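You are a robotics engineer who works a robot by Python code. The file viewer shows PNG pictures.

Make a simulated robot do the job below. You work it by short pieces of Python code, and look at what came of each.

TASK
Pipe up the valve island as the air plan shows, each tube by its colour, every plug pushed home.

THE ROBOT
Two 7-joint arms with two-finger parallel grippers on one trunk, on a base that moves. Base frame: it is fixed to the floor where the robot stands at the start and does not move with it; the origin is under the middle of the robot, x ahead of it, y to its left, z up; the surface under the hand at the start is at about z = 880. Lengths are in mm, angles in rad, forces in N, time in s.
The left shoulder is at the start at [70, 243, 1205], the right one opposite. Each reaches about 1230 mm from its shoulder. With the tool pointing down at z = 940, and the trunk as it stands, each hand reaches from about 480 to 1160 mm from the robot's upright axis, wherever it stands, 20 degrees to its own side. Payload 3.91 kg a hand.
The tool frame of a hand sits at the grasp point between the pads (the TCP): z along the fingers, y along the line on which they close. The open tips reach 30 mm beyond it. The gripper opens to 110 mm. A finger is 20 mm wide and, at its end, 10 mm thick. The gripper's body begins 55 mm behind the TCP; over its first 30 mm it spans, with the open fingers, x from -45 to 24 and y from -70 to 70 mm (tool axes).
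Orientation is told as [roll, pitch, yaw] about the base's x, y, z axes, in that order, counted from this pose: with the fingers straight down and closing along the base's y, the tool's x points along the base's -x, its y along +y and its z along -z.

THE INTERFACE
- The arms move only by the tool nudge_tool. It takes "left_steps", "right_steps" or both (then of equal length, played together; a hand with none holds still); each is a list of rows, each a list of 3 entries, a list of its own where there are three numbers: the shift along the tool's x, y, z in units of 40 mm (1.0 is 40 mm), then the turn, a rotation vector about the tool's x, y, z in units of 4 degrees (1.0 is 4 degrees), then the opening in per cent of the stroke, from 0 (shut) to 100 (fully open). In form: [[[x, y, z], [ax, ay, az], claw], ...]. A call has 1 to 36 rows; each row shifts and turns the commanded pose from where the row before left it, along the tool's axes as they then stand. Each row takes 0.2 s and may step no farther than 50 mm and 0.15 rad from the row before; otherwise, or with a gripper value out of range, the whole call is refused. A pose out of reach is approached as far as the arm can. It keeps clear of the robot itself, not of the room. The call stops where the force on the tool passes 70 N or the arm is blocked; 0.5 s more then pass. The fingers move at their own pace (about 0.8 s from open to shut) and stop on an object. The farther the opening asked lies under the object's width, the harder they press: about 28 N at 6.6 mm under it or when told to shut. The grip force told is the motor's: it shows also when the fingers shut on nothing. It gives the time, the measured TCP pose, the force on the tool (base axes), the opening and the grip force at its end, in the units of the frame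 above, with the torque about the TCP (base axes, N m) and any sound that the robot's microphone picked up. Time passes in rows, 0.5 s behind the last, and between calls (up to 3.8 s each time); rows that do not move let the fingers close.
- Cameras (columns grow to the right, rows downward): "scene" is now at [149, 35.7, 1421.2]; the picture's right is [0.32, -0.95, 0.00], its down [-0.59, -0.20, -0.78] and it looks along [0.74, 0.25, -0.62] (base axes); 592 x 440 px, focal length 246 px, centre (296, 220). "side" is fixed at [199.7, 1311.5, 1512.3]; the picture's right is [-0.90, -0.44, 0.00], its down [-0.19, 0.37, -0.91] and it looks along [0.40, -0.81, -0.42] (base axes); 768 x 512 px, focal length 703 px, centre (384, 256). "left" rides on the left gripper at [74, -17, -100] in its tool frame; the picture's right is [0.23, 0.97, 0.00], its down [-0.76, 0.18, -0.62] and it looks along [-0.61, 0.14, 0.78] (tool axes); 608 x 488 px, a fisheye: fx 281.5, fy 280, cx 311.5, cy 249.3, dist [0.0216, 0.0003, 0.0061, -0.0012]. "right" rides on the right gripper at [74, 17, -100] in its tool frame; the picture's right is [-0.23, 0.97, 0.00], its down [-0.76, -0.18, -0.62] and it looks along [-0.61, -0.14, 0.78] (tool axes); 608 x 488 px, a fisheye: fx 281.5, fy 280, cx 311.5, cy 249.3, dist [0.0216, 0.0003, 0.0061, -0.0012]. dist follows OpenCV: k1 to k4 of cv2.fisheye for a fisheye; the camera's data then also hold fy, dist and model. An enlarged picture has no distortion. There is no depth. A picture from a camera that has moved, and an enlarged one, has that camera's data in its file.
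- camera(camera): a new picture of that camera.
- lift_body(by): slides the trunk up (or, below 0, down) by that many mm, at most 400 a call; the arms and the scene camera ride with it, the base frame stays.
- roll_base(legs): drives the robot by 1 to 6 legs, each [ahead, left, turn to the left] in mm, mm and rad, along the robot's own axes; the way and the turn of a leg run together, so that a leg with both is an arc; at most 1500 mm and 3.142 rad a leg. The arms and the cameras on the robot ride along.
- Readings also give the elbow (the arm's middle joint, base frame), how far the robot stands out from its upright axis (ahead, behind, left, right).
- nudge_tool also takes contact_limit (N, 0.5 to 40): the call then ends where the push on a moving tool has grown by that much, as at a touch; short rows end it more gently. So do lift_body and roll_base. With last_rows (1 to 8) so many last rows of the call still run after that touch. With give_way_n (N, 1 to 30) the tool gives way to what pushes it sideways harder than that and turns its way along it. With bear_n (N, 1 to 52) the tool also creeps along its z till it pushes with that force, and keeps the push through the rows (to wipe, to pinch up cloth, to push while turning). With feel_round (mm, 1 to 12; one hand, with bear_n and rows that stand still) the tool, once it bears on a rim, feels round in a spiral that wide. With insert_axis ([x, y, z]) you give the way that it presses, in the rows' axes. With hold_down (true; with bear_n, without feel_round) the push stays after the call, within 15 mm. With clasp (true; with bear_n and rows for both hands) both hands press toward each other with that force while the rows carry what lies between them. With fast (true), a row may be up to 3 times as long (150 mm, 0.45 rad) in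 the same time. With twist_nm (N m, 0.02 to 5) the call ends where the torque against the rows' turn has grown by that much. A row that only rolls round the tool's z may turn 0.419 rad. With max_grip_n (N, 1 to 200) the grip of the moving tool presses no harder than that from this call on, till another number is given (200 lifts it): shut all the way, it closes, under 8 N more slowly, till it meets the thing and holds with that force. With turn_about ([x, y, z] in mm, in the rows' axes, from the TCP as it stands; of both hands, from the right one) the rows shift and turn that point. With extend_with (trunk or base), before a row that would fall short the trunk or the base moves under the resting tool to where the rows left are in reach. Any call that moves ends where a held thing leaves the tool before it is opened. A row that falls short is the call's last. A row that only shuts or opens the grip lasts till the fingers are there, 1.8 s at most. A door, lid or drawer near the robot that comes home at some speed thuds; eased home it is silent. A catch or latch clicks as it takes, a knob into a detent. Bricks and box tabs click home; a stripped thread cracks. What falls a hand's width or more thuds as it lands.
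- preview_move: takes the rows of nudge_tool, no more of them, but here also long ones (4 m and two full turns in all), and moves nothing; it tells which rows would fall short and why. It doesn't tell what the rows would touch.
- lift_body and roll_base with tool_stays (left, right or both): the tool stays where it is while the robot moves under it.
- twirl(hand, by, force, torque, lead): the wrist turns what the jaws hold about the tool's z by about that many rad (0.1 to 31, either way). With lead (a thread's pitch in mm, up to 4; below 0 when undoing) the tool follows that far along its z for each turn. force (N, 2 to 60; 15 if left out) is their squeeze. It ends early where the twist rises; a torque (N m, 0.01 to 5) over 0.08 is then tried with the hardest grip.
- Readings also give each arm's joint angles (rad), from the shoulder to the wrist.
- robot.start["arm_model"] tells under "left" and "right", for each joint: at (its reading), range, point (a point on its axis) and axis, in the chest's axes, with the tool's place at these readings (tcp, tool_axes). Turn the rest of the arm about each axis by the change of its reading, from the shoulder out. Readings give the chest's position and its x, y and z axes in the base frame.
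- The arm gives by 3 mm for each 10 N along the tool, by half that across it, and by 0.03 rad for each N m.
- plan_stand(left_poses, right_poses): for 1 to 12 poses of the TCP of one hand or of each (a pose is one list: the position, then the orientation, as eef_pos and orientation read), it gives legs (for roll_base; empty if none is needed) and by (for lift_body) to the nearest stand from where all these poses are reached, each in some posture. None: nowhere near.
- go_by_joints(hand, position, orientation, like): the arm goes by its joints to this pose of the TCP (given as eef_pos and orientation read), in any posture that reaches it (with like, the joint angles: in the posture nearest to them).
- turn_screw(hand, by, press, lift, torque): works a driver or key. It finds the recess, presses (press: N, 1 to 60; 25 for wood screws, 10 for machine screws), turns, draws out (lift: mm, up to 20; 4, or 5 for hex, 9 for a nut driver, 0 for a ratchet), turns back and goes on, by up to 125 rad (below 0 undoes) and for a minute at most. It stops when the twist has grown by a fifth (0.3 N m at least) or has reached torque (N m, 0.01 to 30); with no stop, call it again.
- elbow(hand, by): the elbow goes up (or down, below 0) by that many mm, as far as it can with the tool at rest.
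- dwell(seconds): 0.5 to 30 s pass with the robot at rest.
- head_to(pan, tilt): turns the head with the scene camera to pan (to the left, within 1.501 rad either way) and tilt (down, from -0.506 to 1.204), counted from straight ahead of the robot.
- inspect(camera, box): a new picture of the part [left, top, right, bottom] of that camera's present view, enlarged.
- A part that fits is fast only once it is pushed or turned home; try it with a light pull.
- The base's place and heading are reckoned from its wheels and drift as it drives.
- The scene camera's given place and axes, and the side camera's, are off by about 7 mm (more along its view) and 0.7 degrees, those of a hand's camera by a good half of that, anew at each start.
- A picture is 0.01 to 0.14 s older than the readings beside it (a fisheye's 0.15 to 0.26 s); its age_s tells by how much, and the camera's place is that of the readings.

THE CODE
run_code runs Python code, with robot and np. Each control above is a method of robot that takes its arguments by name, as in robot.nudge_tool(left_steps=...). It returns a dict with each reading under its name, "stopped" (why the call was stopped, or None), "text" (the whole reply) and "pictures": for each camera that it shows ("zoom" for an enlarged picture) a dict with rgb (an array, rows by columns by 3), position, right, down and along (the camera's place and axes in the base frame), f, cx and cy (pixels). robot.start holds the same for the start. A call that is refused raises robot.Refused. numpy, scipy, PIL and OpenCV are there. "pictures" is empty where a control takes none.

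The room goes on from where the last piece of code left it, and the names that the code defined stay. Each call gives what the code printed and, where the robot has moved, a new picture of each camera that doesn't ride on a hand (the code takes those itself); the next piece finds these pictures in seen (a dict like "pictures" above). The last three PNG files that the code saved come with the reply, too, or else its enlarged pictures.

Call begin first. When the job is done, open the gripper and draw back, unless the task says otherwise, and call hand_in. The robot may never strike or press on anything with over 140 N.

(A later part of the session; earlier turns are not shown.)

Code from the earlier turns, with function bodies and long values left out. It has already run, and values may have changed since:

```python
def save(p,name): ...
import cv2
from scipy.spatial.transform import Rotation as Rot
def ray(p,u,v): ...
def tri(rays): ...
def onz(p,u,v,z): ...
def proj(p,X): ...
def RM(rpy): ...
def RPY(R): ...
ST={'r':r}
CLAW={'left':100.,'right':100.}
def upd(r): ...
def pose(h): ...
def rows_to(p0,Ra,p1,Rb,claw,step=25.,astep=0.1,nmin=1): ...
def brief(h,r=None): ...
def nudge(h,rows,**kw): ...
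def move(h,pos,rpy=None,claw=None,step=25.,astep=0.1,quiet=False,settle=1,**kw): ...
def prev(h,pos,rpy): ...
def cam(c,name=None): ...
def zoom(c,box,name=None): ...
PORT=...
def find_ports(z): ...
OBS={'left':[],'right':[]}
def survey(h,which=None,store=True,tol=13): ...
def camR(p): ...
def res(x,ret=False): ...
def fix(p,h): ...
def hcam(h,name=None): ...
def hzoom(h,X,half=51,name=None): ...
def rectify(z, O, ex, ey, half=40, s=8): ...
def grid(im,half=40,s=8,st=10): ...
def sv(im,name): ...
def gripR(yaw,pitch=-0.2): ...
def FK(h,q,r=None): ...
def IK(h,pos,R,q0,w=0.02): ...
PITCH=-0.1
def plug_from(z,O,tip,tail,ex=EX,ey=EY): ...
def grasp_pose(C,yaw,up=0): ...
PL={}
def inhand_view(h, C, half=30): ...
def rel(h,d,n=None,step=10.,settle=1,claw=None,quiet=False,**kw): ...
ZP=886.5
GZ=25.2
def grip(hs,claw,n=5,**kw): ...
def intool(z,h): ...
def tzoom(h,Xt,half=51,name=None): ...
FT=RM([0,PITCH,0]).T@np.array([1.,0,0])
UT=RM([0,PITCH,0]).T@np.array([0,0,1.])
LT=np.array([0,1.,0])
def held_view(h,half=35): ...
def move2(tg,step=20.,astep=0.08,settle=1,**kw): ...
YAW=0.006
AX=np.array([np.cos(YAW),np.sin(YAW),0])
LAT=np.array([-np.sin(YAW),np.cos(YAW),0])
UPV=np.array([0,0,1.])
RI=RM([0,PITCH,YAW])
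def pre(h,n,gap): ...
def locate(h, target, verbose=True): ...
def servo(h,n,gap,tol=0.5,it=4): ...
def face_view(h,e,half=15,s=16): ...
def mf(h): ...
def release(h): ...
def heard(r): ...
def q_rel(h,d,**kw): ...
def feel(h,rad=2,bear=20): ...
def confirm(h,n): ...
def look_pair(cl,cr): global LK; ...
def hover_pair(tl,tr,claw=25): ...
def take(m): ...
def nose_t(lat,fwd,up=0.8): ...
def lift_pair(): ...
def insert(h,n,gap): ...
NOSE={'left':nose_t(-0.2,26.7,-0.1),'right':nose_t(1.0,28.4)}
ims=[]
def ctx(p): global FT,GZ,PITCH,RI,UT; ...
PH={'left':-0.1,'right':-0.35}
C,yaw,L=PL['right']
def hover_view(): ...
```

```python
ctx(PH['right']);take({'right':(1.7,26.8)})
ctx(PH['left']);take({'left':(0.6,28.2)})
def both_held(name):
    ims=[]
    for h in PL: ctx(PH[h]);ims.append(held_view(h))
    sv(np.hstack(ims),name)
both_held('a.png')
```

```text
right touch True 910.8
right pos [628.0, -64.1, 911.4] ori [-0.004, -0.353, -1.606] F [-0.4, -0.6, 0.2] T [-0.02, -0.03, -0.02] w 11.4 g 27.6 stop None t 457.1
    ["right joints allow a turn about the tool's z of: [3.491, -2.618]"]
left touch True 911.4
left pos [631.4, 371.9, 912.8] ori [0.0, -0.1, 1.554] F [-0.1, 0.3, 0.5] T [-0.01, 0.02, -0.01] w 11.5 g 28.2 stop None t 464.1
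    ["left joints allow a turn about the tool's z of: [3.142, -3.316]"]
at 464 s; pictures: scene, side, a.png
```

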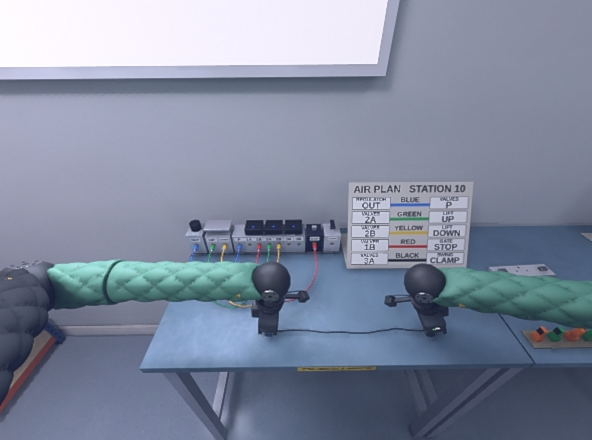

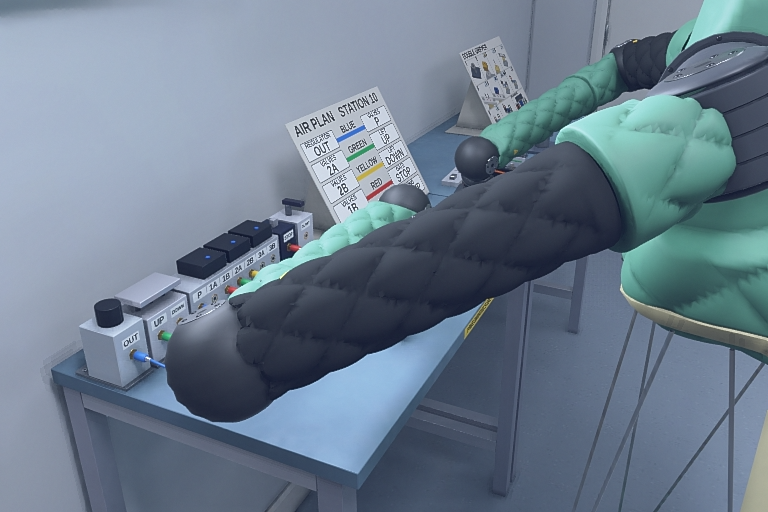

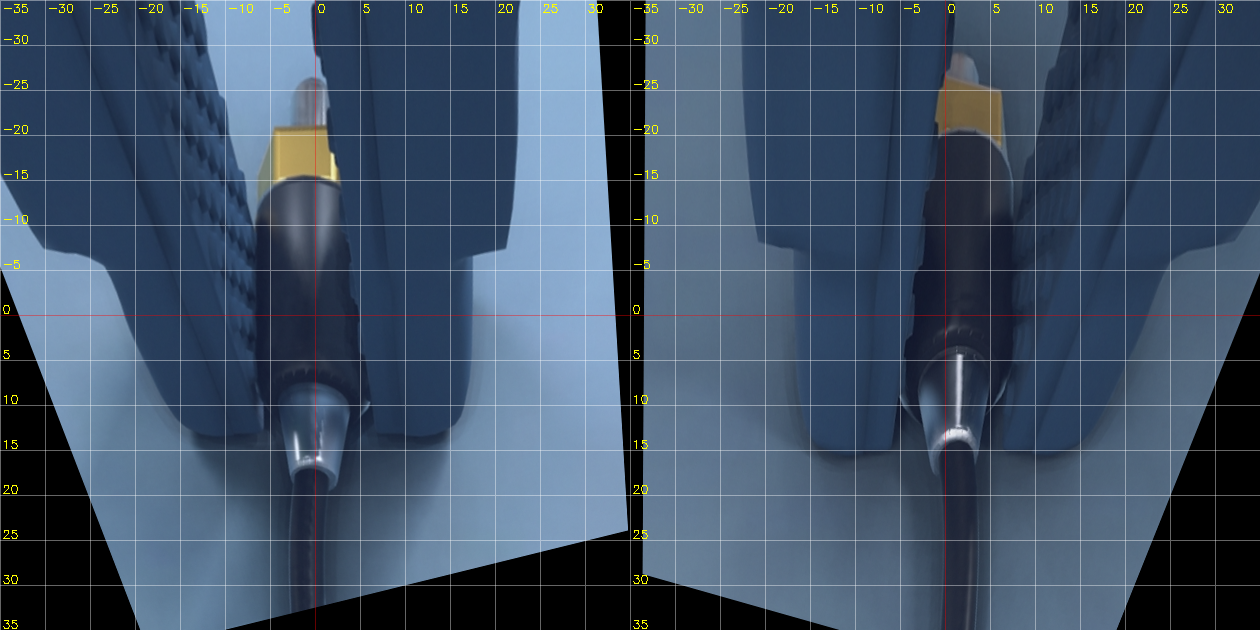

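```python
ctx(PH['left']);NOSE['left']=nose_t(-0.2,26.8,0.1);RL=RI.copy()
ctx(PH['right']);NOSE['right']=nose_t(1.1,27.8);RC=Rot.from_rotvec(AX*-0.25).as_matrix()@RI
print(RPY(RC))
lift_pair()
move2({'left':([690,390,1060],[0,-0.1,0.9]),'right':([690,20,1060],[0,-0.35,-0.9])})
move2({'left':([790,430,1060],RL),'right':([790,175,1050],RC)})
r=upd(robot.lift_body(by=-100,tool_stays='both'))
both_held('a.png')
move2({'left':([850,430,1010],RL),'right':(PORT['CLAMP']-AX*45+[0,0,15]-RC@NOSE['right'],RC)},step=12)
print(ST['r']['right_elbow'],ST['r']['left_elbow'])
cam('right','b.png');zoom('scene',[260,130,400,260],'c.png');
```

```text
[-0.265 -0.339  0.096]
left pos [630.1, 361.7, 966.6] ori [-0.002, -0.103, 1.555] F [0.7, 0.6, 0.5] T [0.06, 0.04, -0.02] w 11.5 g 28.4 stop None t 465.7
    ["left joints allow a turn about the tool's z of: [3.142, -3.142]", "right joints allow a turn about the tool's z of: [3.491, -2.618]"]
right pos [626.9, -52.6, 968.2] ori [-0.004, -0.351, -1.606] F [-0.5, -0.4, -0.3] T [-0.02, -0.01, -0.01] w 11.4 g 28.8 stop None t 465.7
    ["left joints allow a turn about the tool's z of: [3.142, -3.142]", "right joints allow a turn about the tool's z of: [3.491, -2.618]"]
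left pos [691.2, 388.3, 1060.8] ori [-0.003, -0.101, 0.903] F [0.0, 0.7, 0.9] T [0.01, 0.01, -0.03] w 11.5 g 27.9 stop None t 467.9
    ["left joints allow a turn about the tool's z of: [2.269, -3.84]", "right joints allow a turn about the tool's z of: [4.014, -2.094]"]
right pos [691.7, 20.0, 1059.5] ori [-0.002, -0.347, -0.895] F [-0.2, 0.2, 0.1] T [-0.02, 0.02, 0.01] w 11.4 g 27.9 stop None t 467.9
    ["left joints allow a turn about the tool's z of: [2.269, -3.84]", "right joints allow a turn about the tool's z of: [4.014, -2.094]"]
left pos [790.5, 433.3, 1060.2] ori [-0.002, -0.101, 0.004] F [-0.2, 0.5, -0.5] T [0.01, 0.01, -0.02] w 11.5 g 28.5 stop None t 471.5
    ["left joints allow a turn about the tool's z of: [1.047, -5.061]", "right joints allow a turn about the tool's z of: [5.061, -1.396]"]
right pos [791.2, 173.4, 1051.9] ori [-0.266, -0.347, 0.087] F [-0.2, 0.6, -0.1] T [0.01, 0.01, -0.02] w 11.4 g 27.5 stop None t 471.5
    ["left joints allow a turn about the tool's z of: [1.047, -5.061]", "right joints allow a turn about the tool's z of: [5.061, -1.396]"]
left pos [848.6, 428.1, 1007.9] ori [0.0, -0.101, 0.004] F [0.3, -0.1, 0.1] T [0.0, -0.04, -0.02] w 11.5 g 28.5 stop None t 476.1
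    ["left joints allow a turn about the tool's z of: [1.047, -5.061]", "right joints allow a turn about the tool's z of: [5.236, -1.222]"]
right pos [857.0, 171.9, 963.3] ori [-0.269, -0.34, 0.104] F [-0.5, 0.1, -0.2] T [-0.01, -0.01, -0.03] w 11.4 g 28.2 stop None t 476.1
    ["left joints allow a turn about the tool's z of: [1.047, -5.061]", "right joints allow a turn about the tool's z of: [5.236, -1.222]"]
[628.0, -260.0, 1190.8] [606.2, 885.1, 1187.7]
at 476 s; pictures: scene, side, a.png, b.png, c.png
```

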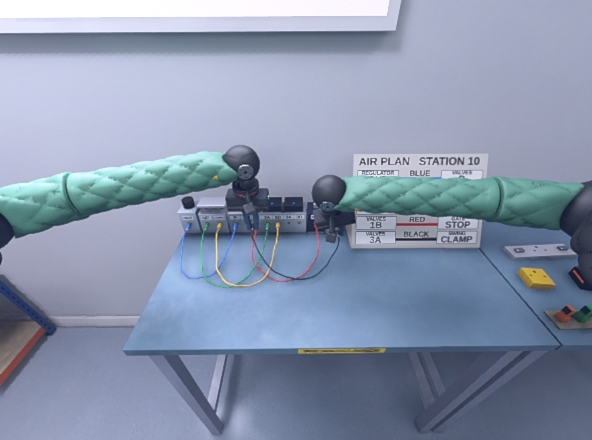

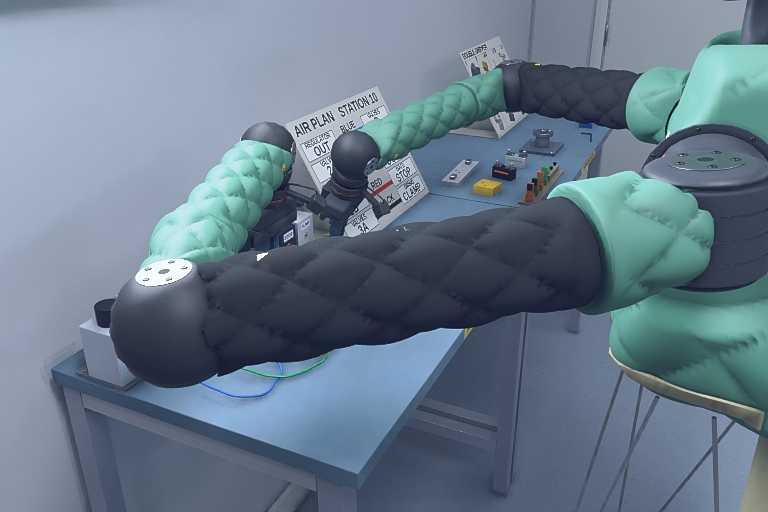

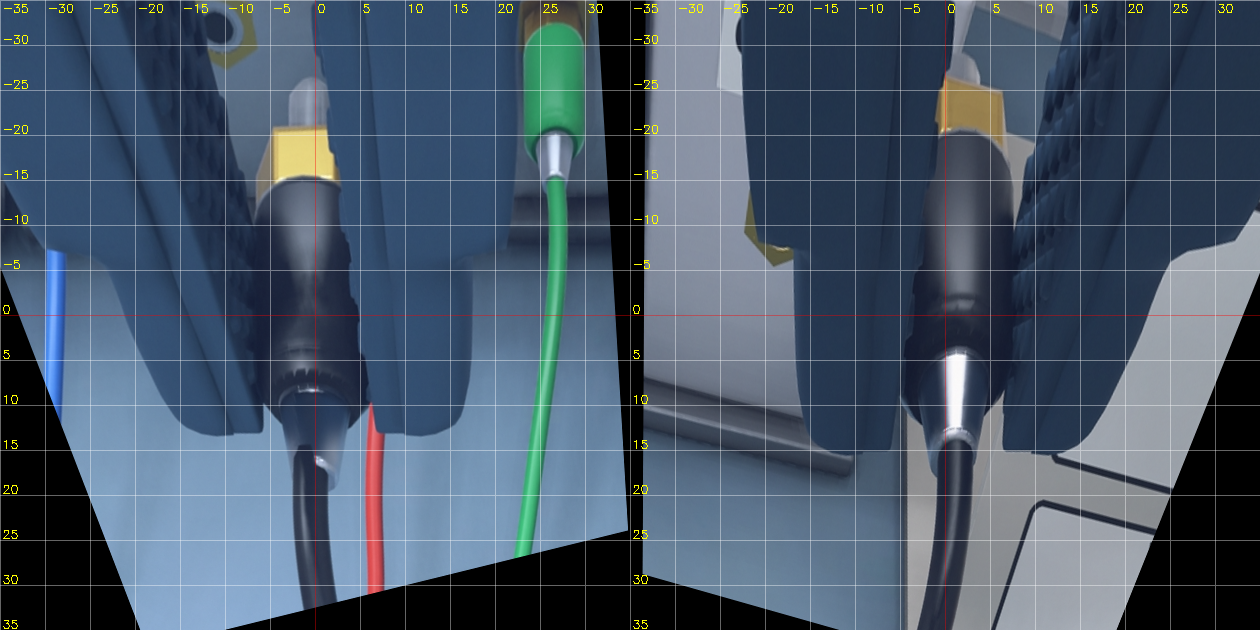

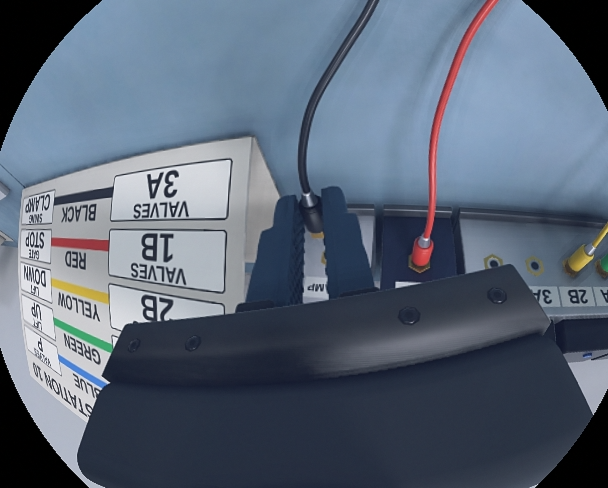

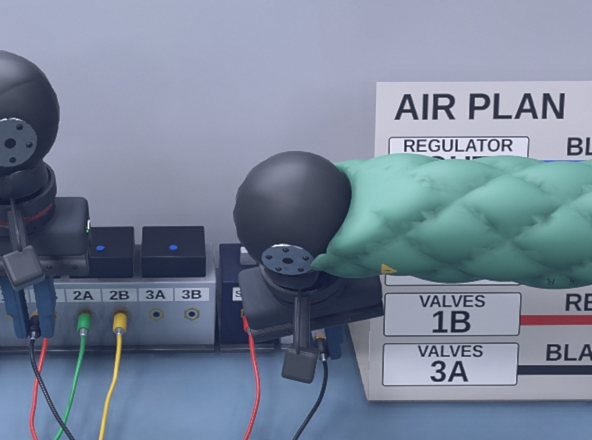

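```python
ctx(PH['right'])
e=locate('right','CLAMP')
r=rel('right',AX*(e[0]-14)+LAT*e[1]+UPV*e[2],step=3,contact_limit=4,settle=2);mf('right')
e=locate('right','CLAMP')
r=rel('right',AX*(e[0]-4)+LAT*e[1]+UPV*e[2],step=2,contact_limit=4,settle=2);mf('right')
e=locate('right','CLAMP')
sv(face_view('right',e),'a.png');cam('right','b.png');cam('left','c.png');
```

```text
right CLAMP seen ['3A'] dp [0.398 0.343 1.716] ori [-0.268 -0.341  0.104] port-nose [ 45.804  -1.147 -12.571] res 0.06
right pos [888.6, 171.5, 950.5] ori [-0.268, -0.337, 0.105] F [0.5, 0.4, 0.1] T [-0.03, 0.03, -0.02] w 11.4 g 28.7 stop None t 479.0
    ["right joints allow a turn about the tool's z of: [5.236, -1.222]"]
right CLAMP seen [] dp [0. 0. 0.] ori [-0.268 -0.337  0.105] port-nose [14.781 -0.368  1.871] res None
right pos [900.0, 170.0, 954.6] ori [-0.269, -0.34, 0.105] F [0.5, 0.4, -0.3] T [0.02, 0.0, 0.02] w 11.4 g 28.4 stop None t 481.3
    ["right joints allow a turn about the tool's z of: [5.236, -1.222]"]
right CLAMP seen ['3B'] dp [0.077 0.798 0.965] ori [-0.269 -0.34   0.105] port-nose [ 3.133  0.517 -3.012] res 0.04
at 482 s; pictures: scene, side, a.png, b.png, c.png
```

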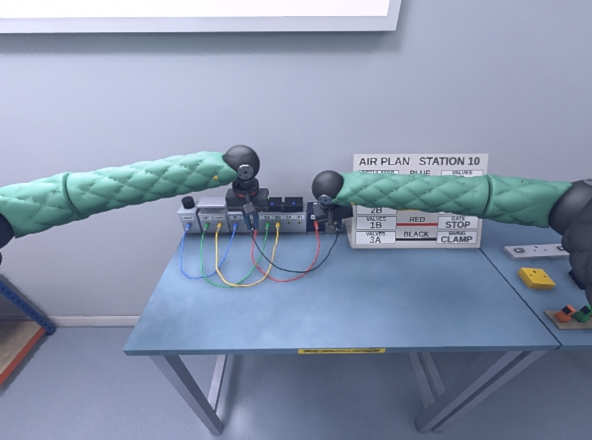

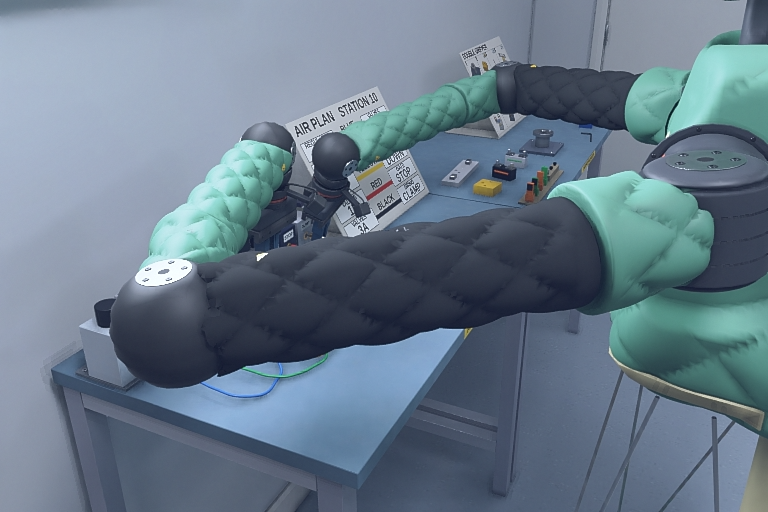

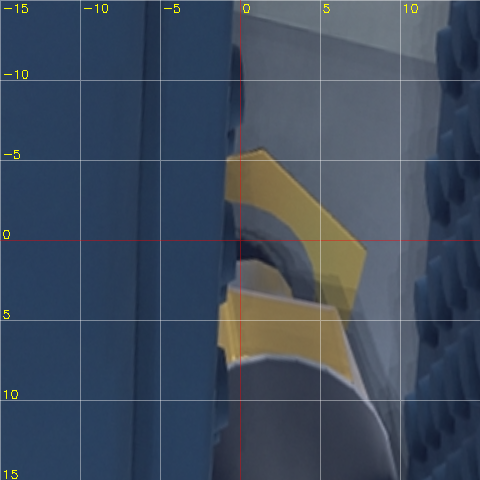

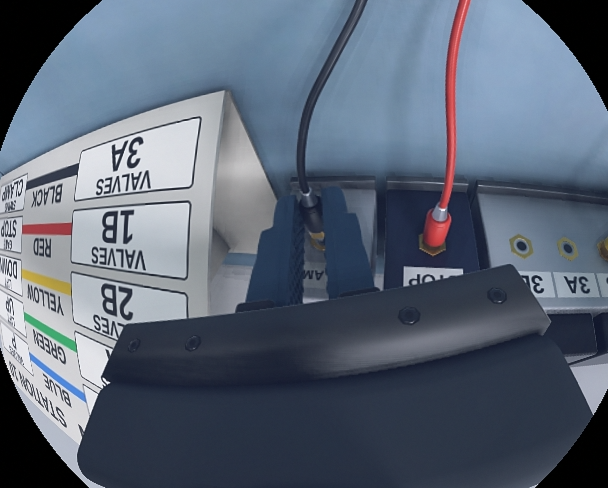

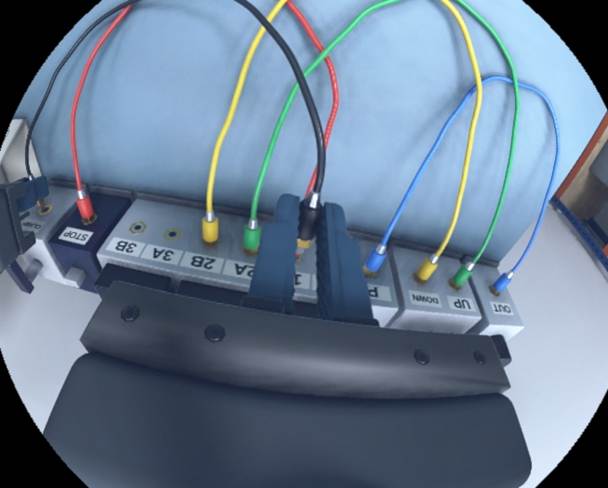

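```python
e=servo('right','CLAMP',4,tol=0.7,it=3);mf('right')
e=locate('right','CLAMP')
sv(face_view('right',e),'a.png');zoom('left',[0,160,100,260],'c.png');
```

```text
right CLAMP seen ['3B'] dp [0.077 0.801 0.969] ori [-0.269 -0.34   0.105] port-nose [ 3.133  0.515 -3.015] res 0.04
right CLAMP seen ['3B'] dp [0.05  0.979 1.142] ori [-0.267 -0.338  0.104] port-nose [ 5.11  -0.171  0.592] res 0.04
right CLAMP seen ['3B'] dp [0.383 0.767 2.492] ori [-0.267 -0.338  0.104] port-nose [ 3.071 -1.044  0.14 ] res 0.06
right CLAMP seen ['3A', '3B'] dp [-0.86   2.292  0.145] ori [-0.268 -0.34   0.103] port-nose [3.283 0.148 0.524] res 0.06
at 485 s; pictures: scene, side, a.png, c.png
```

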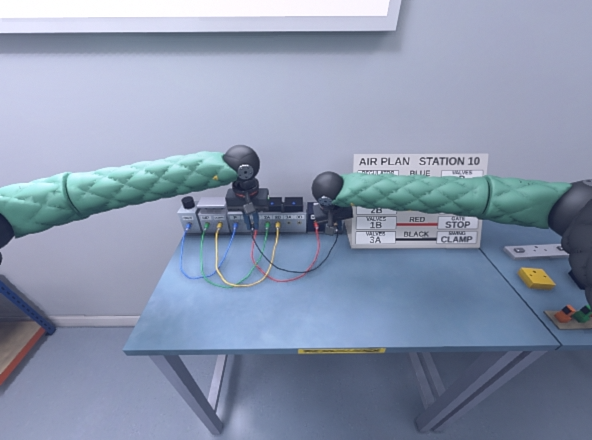

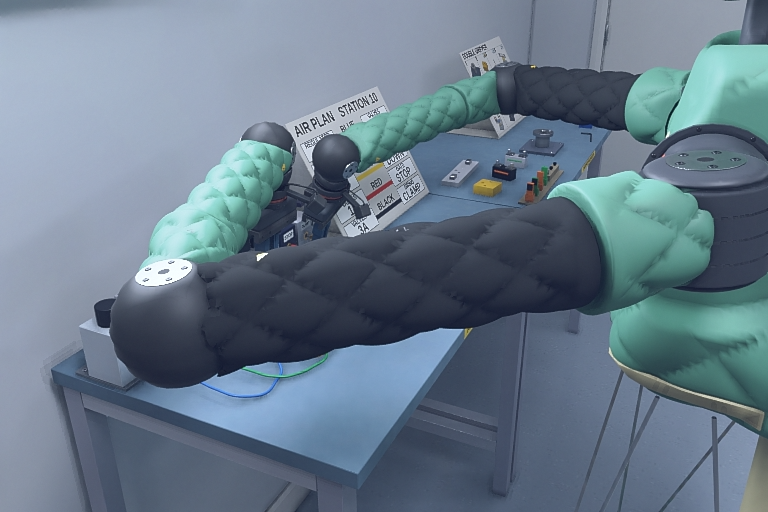

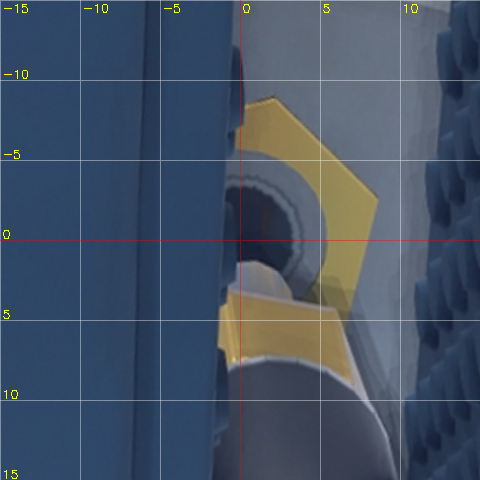

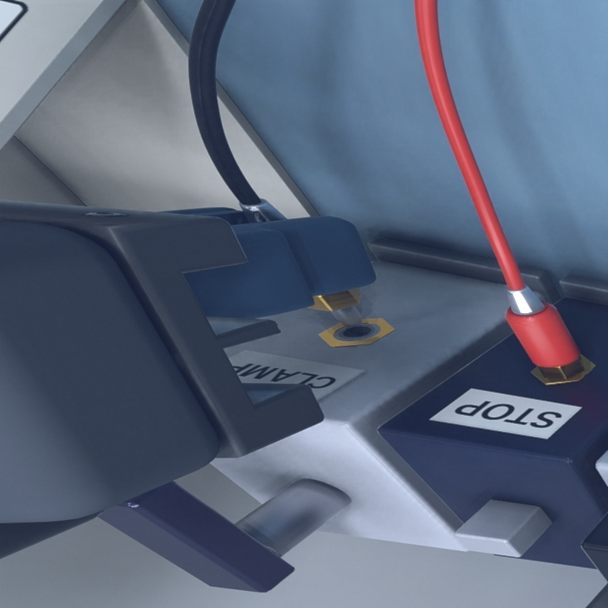

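```python
ok=insert('right','CLAMP',3.3);print(ok);brief('right')
tzoom('right',NOSE['right'],51,'a.png');zoom('left',[0,160,100,260],'c.png');
```

```text
fed: stop True F [1.88 1.85 2.33] port-nose [-2.352  0.732 -1.727] []
fed: stop True F [-1.07  1.79  0.53] port-nose [-2.621  0.741 -1.745] []
fed: stop True F [-1.32 -0.01  0.59] port-nose [-4.139 -0.176 -0.708] []
push: stop False F [-8.83 -2.13  4.56] port-nose [-7.575  0.034 -1.341] ['heard: snap']
push: F [-13.97  -2.82   4.36] port-nose [-8.496 -0.125 -0.78 ]
pull: F [3.12 3.04 5.08] port-nose [-8.357 -0.053 -0.708] []
rest F [-0.19  3.8   2.59]
False
right pos [911.2, 171.4, 952.8] ori [-0.266, -0.341, 0.105] F [-0.3, 2.6, 3.2] T [0.08, -0.12, 0.13] w 11.4 g 27.7 stop None t 505.1
at 505 s; pictures: scene, side, a.png, c.png
```

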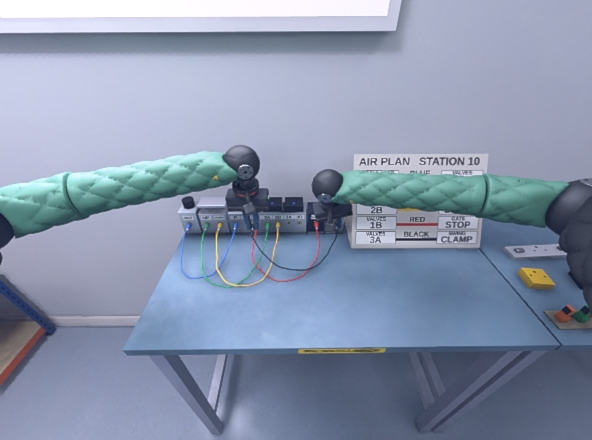

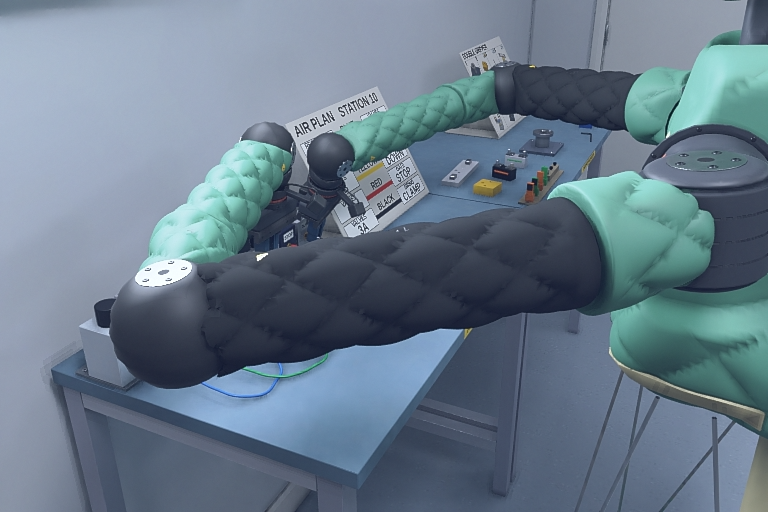

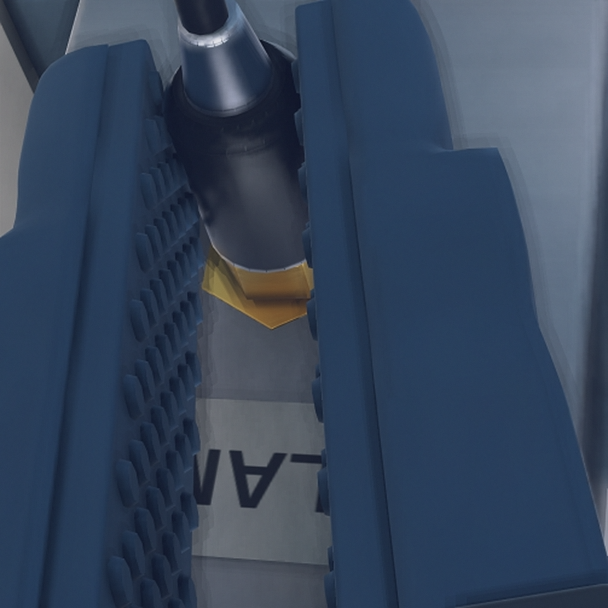

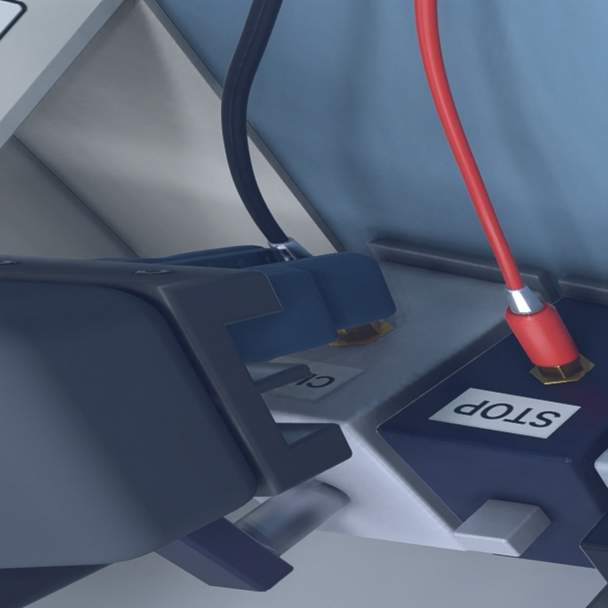

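```python
r=q_rel('right',AX*7,step=0.6,contact_limit=24,settle=1);print(mf('right'),heard(r));locate('right','CLAMP')
F=mf('right');q_rel('right',-AX*(-F[0])/3.7,step=1,settle=1);print(mf('right'));locate('right','CLAMP')
grip(['right'],21,n=4)
p,R=pose('right')
rel('right',-R[:,2]*50,step=8,contact_limit=6)
rel('right',[-50,0,30],step=15)
zoom('left',[0,160,100,260],'c.png');
```

```text
[-17.01  -1.98   6.11] []
right CLAMP seen ['3B'] dp [ 0.397 -0.134  0.45 ] ori [-0.271 -0.329  0.102] port-nose [-8.602 -0.059 -0.629] res 0.02
[-4.58  0.66  5.49]
right CLAMP seen ['3B'] dp [0.283 0.01  0.445] ori [-0.27  -0.339  0.103] port-nose [-8.437 -0.102 -0.665] res 0.02
right pos [911.0, 169.0, 953.8] ori [-0.267, -0.334, 0.106] F [-0.9, 0.2, 0.2] T [-0.01, -0.02, 0.0] w 22.7 g 0.0 stop None t 512.7
    ["right joints allow a turn about the tool's z of: [5.411, -1.047]"]
right pos [894.9, 182.0, 996.4] ori [-0.267, -0.334, 0.107] F [0.4, 0.6, -0.7] T [-0.01, 0.0, -0.03] w 22.7 g 0.0 stop None t 515.0
    ["right joints allow a turn about the tool's z of: [5.236, -1.047]"]
right pos [844.7, 181.3, 1027.6] ori [-0.267, -0.335, 0.106] F [0.7, -0.8, 0.0] T [0.01, -0.05, 0.01] w 22.7 g 0.0 stop None t 516.2
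    ["right joints allow a turn about the tool's z of: [5.061, -1.222]"]
at 516 s; pictures: scene, side, c.png
```

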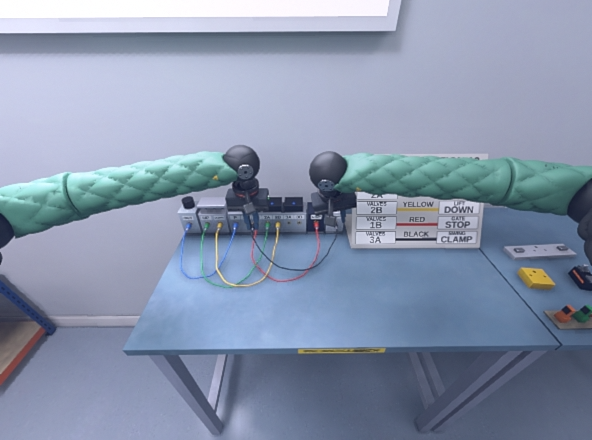

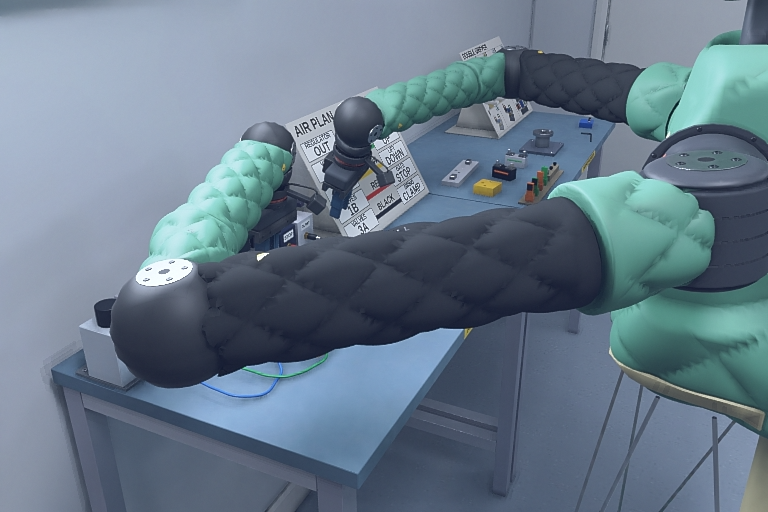

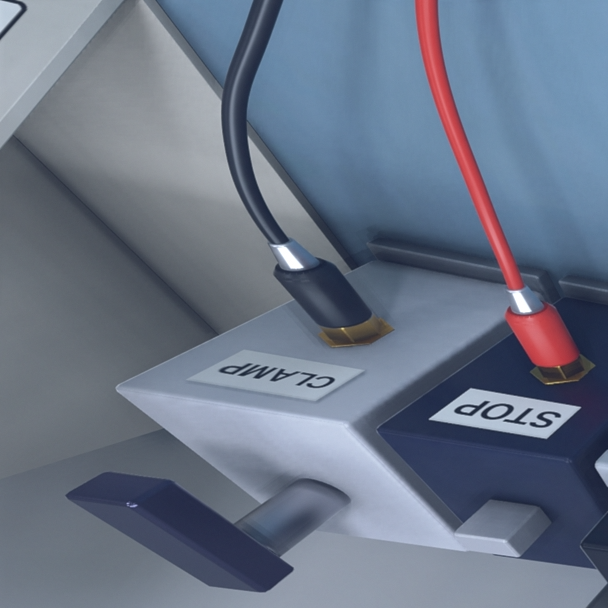

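```python
move('right',[740,40,1080],[0,-0.2,0],claw=32)
ctx(PH['left'])
P_,R_=pre('left','3A',15)
move('left',P_+[-15,0,45],R_,step=12)
move('left',P_,R_,step=7);mf('left')
e=servo('left','3A',4,tol=0.7,it=3)
e=locate('left','3A')
sv(face_view('left',e),'a.png');cam('left','b.png');
```

```text
right pos [739.0, 41.4, 1077.4] ori [0.001, -0.197, -0.005] F [-0.1, 0.1, -0.2] T [-0.03, 0.01, 0.01] w 35.7 g 0.2 stop None t 519.1
    ["right joints allow a turn about the tool's z of: [4.887, -1.047]"]
left pos [878.7, 322.9, 998.6] ori [0.0, -0.101, 0.004] F [-0.9, 0.7, -0.4] T [-0.01, -0.01, 0.01] w 11.5 g 28.1 stop None t 522.5
    ["left joints allow a turn about the tool's z of: [1.047, -5.061]"]
left pos [896.4, 322.8, 952.2] ori [0.0, -0.101, 0.004] F [-0.1, 0.0, -0.1] T [0.0, -0.04, 0.01] w 11.5 g 27.8 stop None t 524.4
    ["left joints allow a turn about the tool's z of: [1.047, -5.061]"]
left 3A seen ['3B', '1A'] dp [ 0.609 -0.872  0.219] ori [-0.001 -0.101  0.004] port-nose [13.137  0.896  0.87 ] res 0.06
left 3A seen ['3B', '1A'] dp [ 1.87  -1.047 -0.817] ori [-0.001 -0.101  0.003] port-nose [ 4.169 -0.655 -0.393] res 0.08
left 3A seen ['3B', '1A'] dp [0.182 0.6   0.481] ori [-0.    -0.101  0.004] port-nose [ 4.054 -0.845 -0.092] res 0.04
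left 3A seen ['3B', '1A'] dp [0.338 0.609 0.124] ori [-0.    -0.101  0.004] port-nose [ 3.998 -0.947  0.267] res 0.04
at 527 s; pictures: scene, side, a.png, b.png
```

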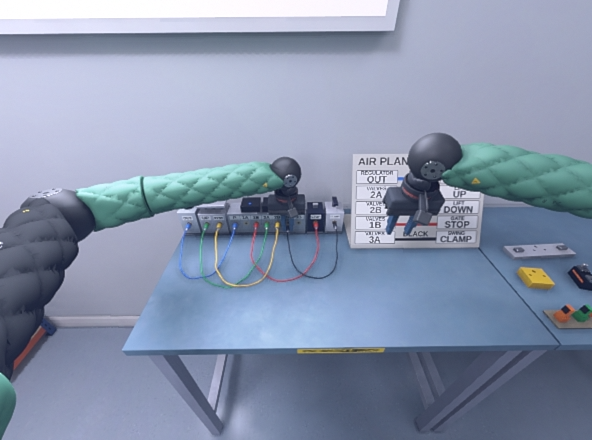

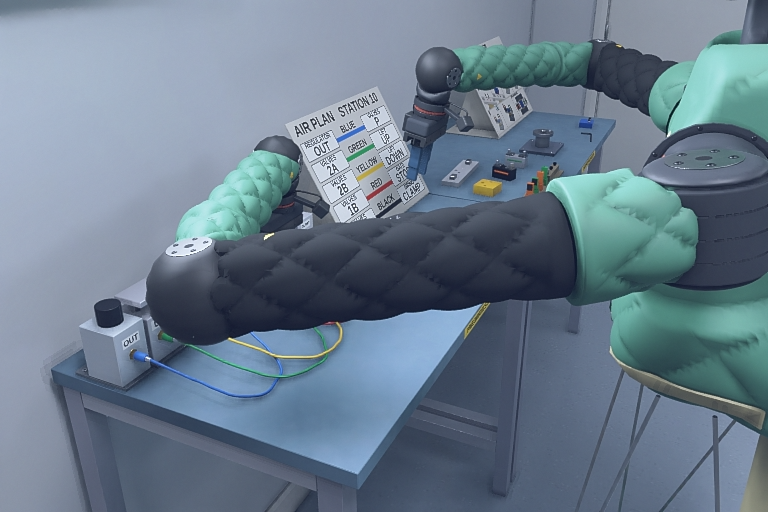

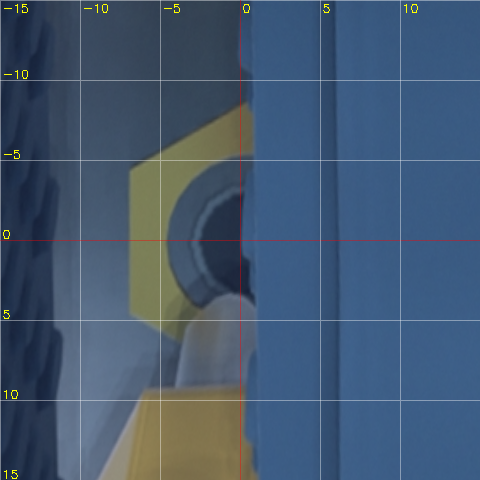

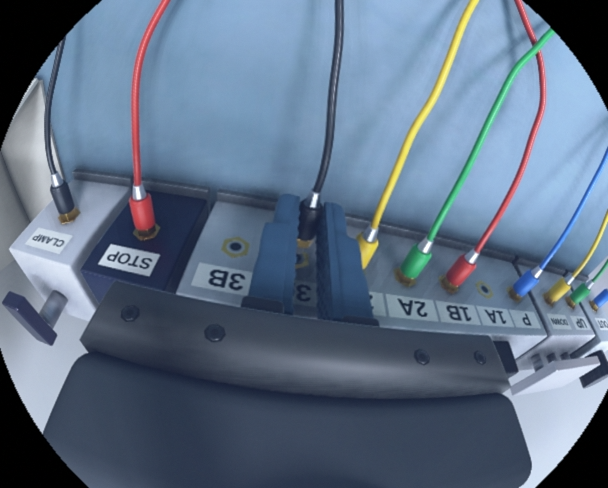

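```python
q_rel('left',LAT*-0.7,settle=2);mf('left');e=locate('left','3A')
ok=insert('left','3A',e[0]);print(ok);brief('left')
tzoom('left',NOSE['left'],51,'a.png');
```

```text
left 3A seen ['3B', '1A'] dp [ 1.277  0.575 -1.13 ] ori [-0.    -0.101  0.004] port-nose [ 4.468  0.307 -0.178] res 0.08
fed: stop True F [-1.5   3.52 -0.88] port-nose [-0.636  0.093  0.053] []
fed: stop True F [-0.51  4.36  0.11] port-nose [-5.199 -0.003  0.275] []
push: stop False F [-10.59   4.9   -0.2 ] port-nose [-9.849 -0.096  0.059] ['heard: snap']
push: F [-14.64   5.06   0.82] port-nose [-9.918 -0.088  0.102]
pull: F [ 3.61 -0.56 -1.21] port-nose [-9.798 -0.158 -0.095] []
rest F [ 0.73 -0.35 -0.9 ]
True
left pos [919.9, 323.9, 953.9] ori [-0.002, -0.095, 0.007] F [-0.3, -1.2, -1.4] T [0.0, 0.03, 0.01] w 11.5 g 28.4 stop None t 545.7
at 546 s; pictures: scene, side, a.png
```

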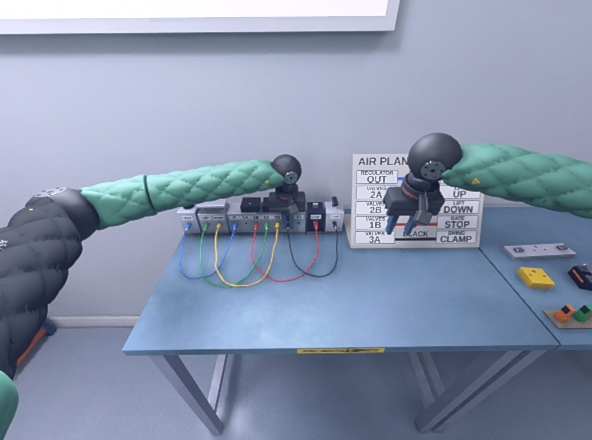

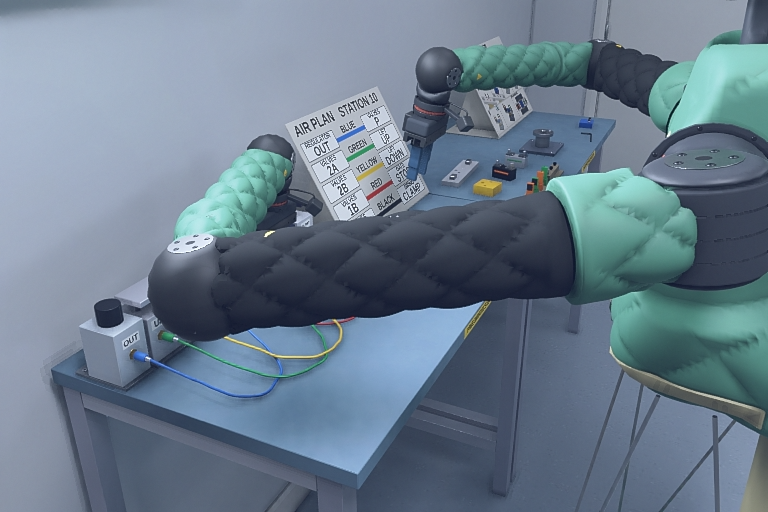

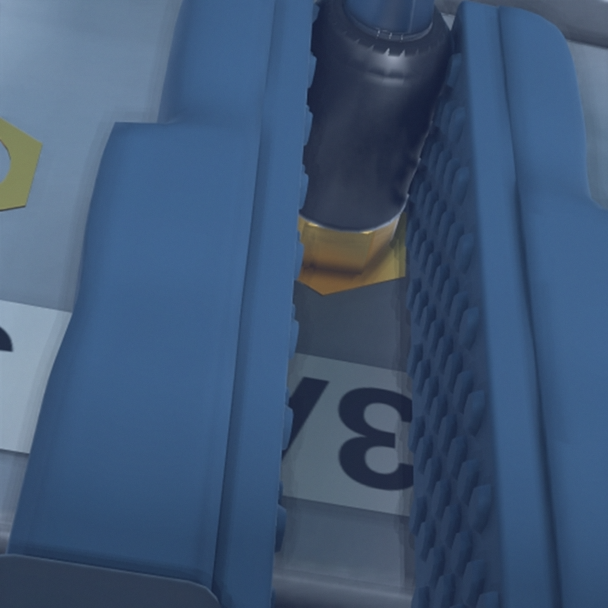

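```python
release('left')
tiles={}
for y,ns in [(270,['CLAMP','STOP']),(395,['3A','2B','2A','1B']),(545,['P','DOWN']),(650,['UP','OUT'])]:
    move('left',[895,y,1065],[0,-0.1,0],claw=100,quiet=True,settle=3);mf('left')
    for n in ns:
        z=hzoom('left',PORT[n]-AX*15,51)
        im=grid(rectify(z,PORT[n]-AX*15,-LAT,-AX,30,5),30,5,10)
        cv2.putText(im,n,(200,285),0,.8,(255,255,0),2);tiles[n]=im
o=['OUT','UP','DOWN','P','1B','2A','2B','3A','STOP','CLAMP']
sv(np.vstack([np.hstack([tiles[n] for n in o[:5]]),np.hstack([tiles[n] for n in o[5:]])]),'a.png')
brief('left')
```

```text
left pos [919.8, 323.9, 954.4] ori [0.001, -0.103, 0.008] F [-0.1, 0.3, 0.2] T [-0.01, 0.04, -0.02] w 23.6 g 0.1 stop None t 546.9
    ["left joints allow a turn about the tool's z of: [1.047, -5.236]"]
left pos [881.3, 322.5, 1044.2] ori [0.001, -0.103, 0.008] F [-0.3, 0.0, -0.8] T [0.05, -0.03, -0.05] w 23.6 g 0.0 stop None t 550.5
    ["left joints allow a turn about the tool's z of: [1.047, -4.887]"]
left pos [897.0, 650.3, 1065.9] ori [0.001, -0.102, 0.0] F [-0.6, -1.1, 0.1] T [0.02, 0.02, 0.02] w 109.9 g 0.2 stop None t 560.2
at 560 s; pictures: scene, side, a.png
```

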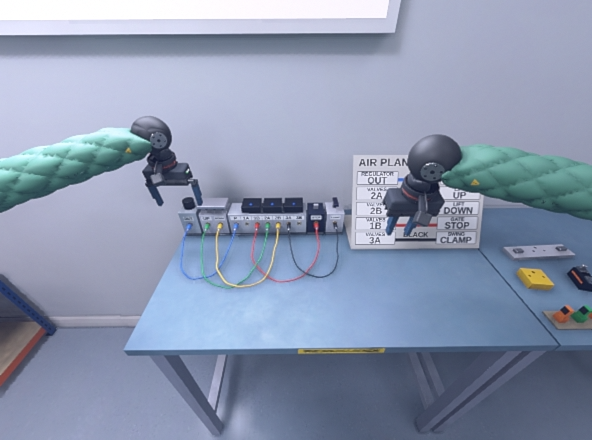

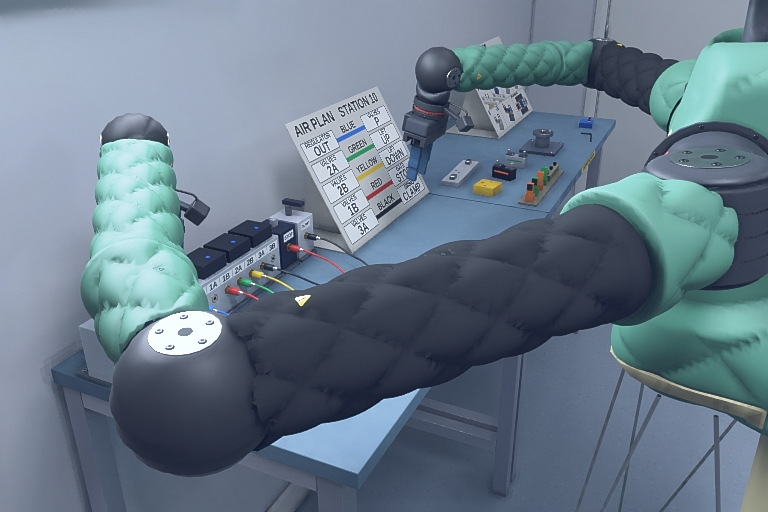

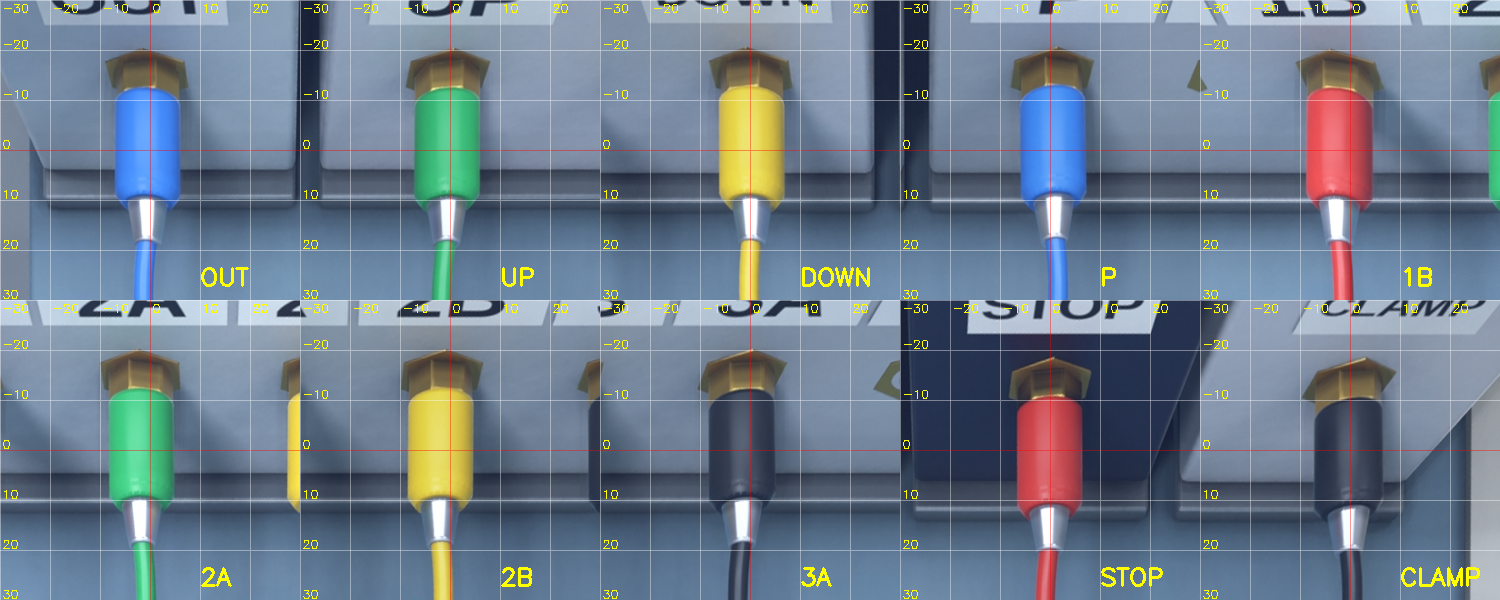

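```python
CLAW['left']=CLAW['right']=100.
move2({'left':([690,720,1200],[0,0,0]),'right':([690,-160,1230],[0,0,0])},step=25)
r=upd(robot.dwell(seconds=3));print(heard(r))
zoom('scene',[170,180,355,300],'a.png');zoom('scene',[345,145,495,255],'b.png');
```

```text
left pos [688.8, 718.7, 1197.7] ori [0.005, 0.003, -0.002] F [-0.3, -0.8, -0.9] T [0.0, 0.02, 0.03] w 109.9 g 0.0 stop None t 563.6
    ["left joints allow a turn about the tool's z of: [0.698, -5.236]", "right joints allow a turn about the tool's z of: [5.236, -0.524]"]
right pos [690.6, -160.1, 1228.7] ori [0.002, -0.003, -0.001] F [0.1, -0.4, 0.9] T [0.03, -0.02, 0.0] w 110.0 g 0.0 stop None t 563.6
    ["left joints allow a turn about the tool's z of: [0.698, -5.236]", "right joints allow a turn about the tool's z of: [5.236, -0.524]"]
[]
at 567 s; pictures: scene, side, a.png, b.png
```

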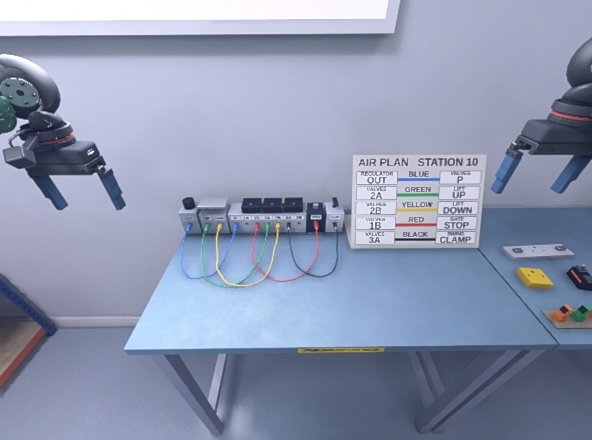

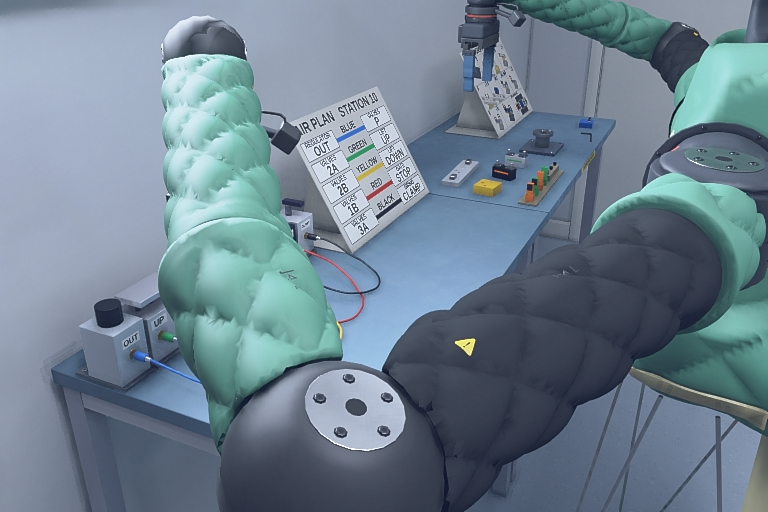

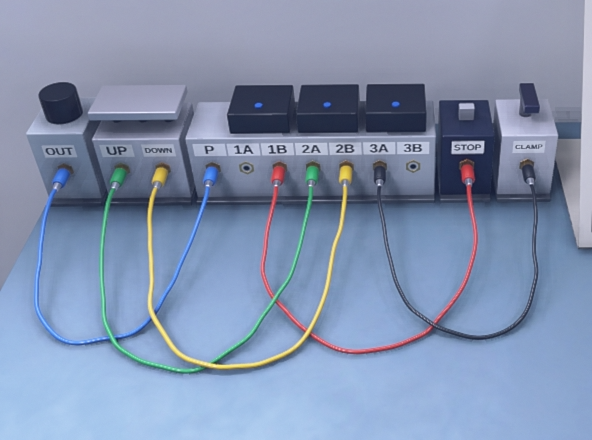

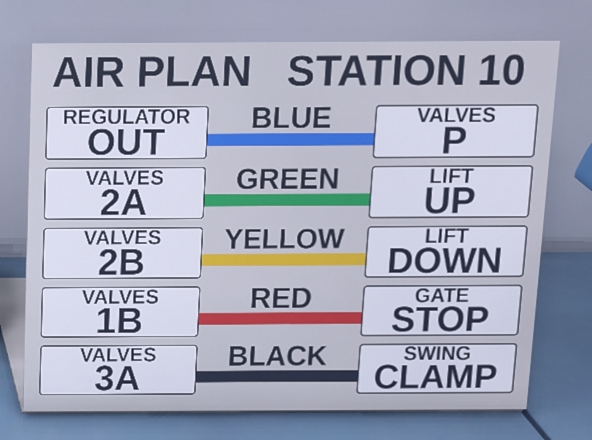

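Request:
hand_in()

```text
Handed in.
```

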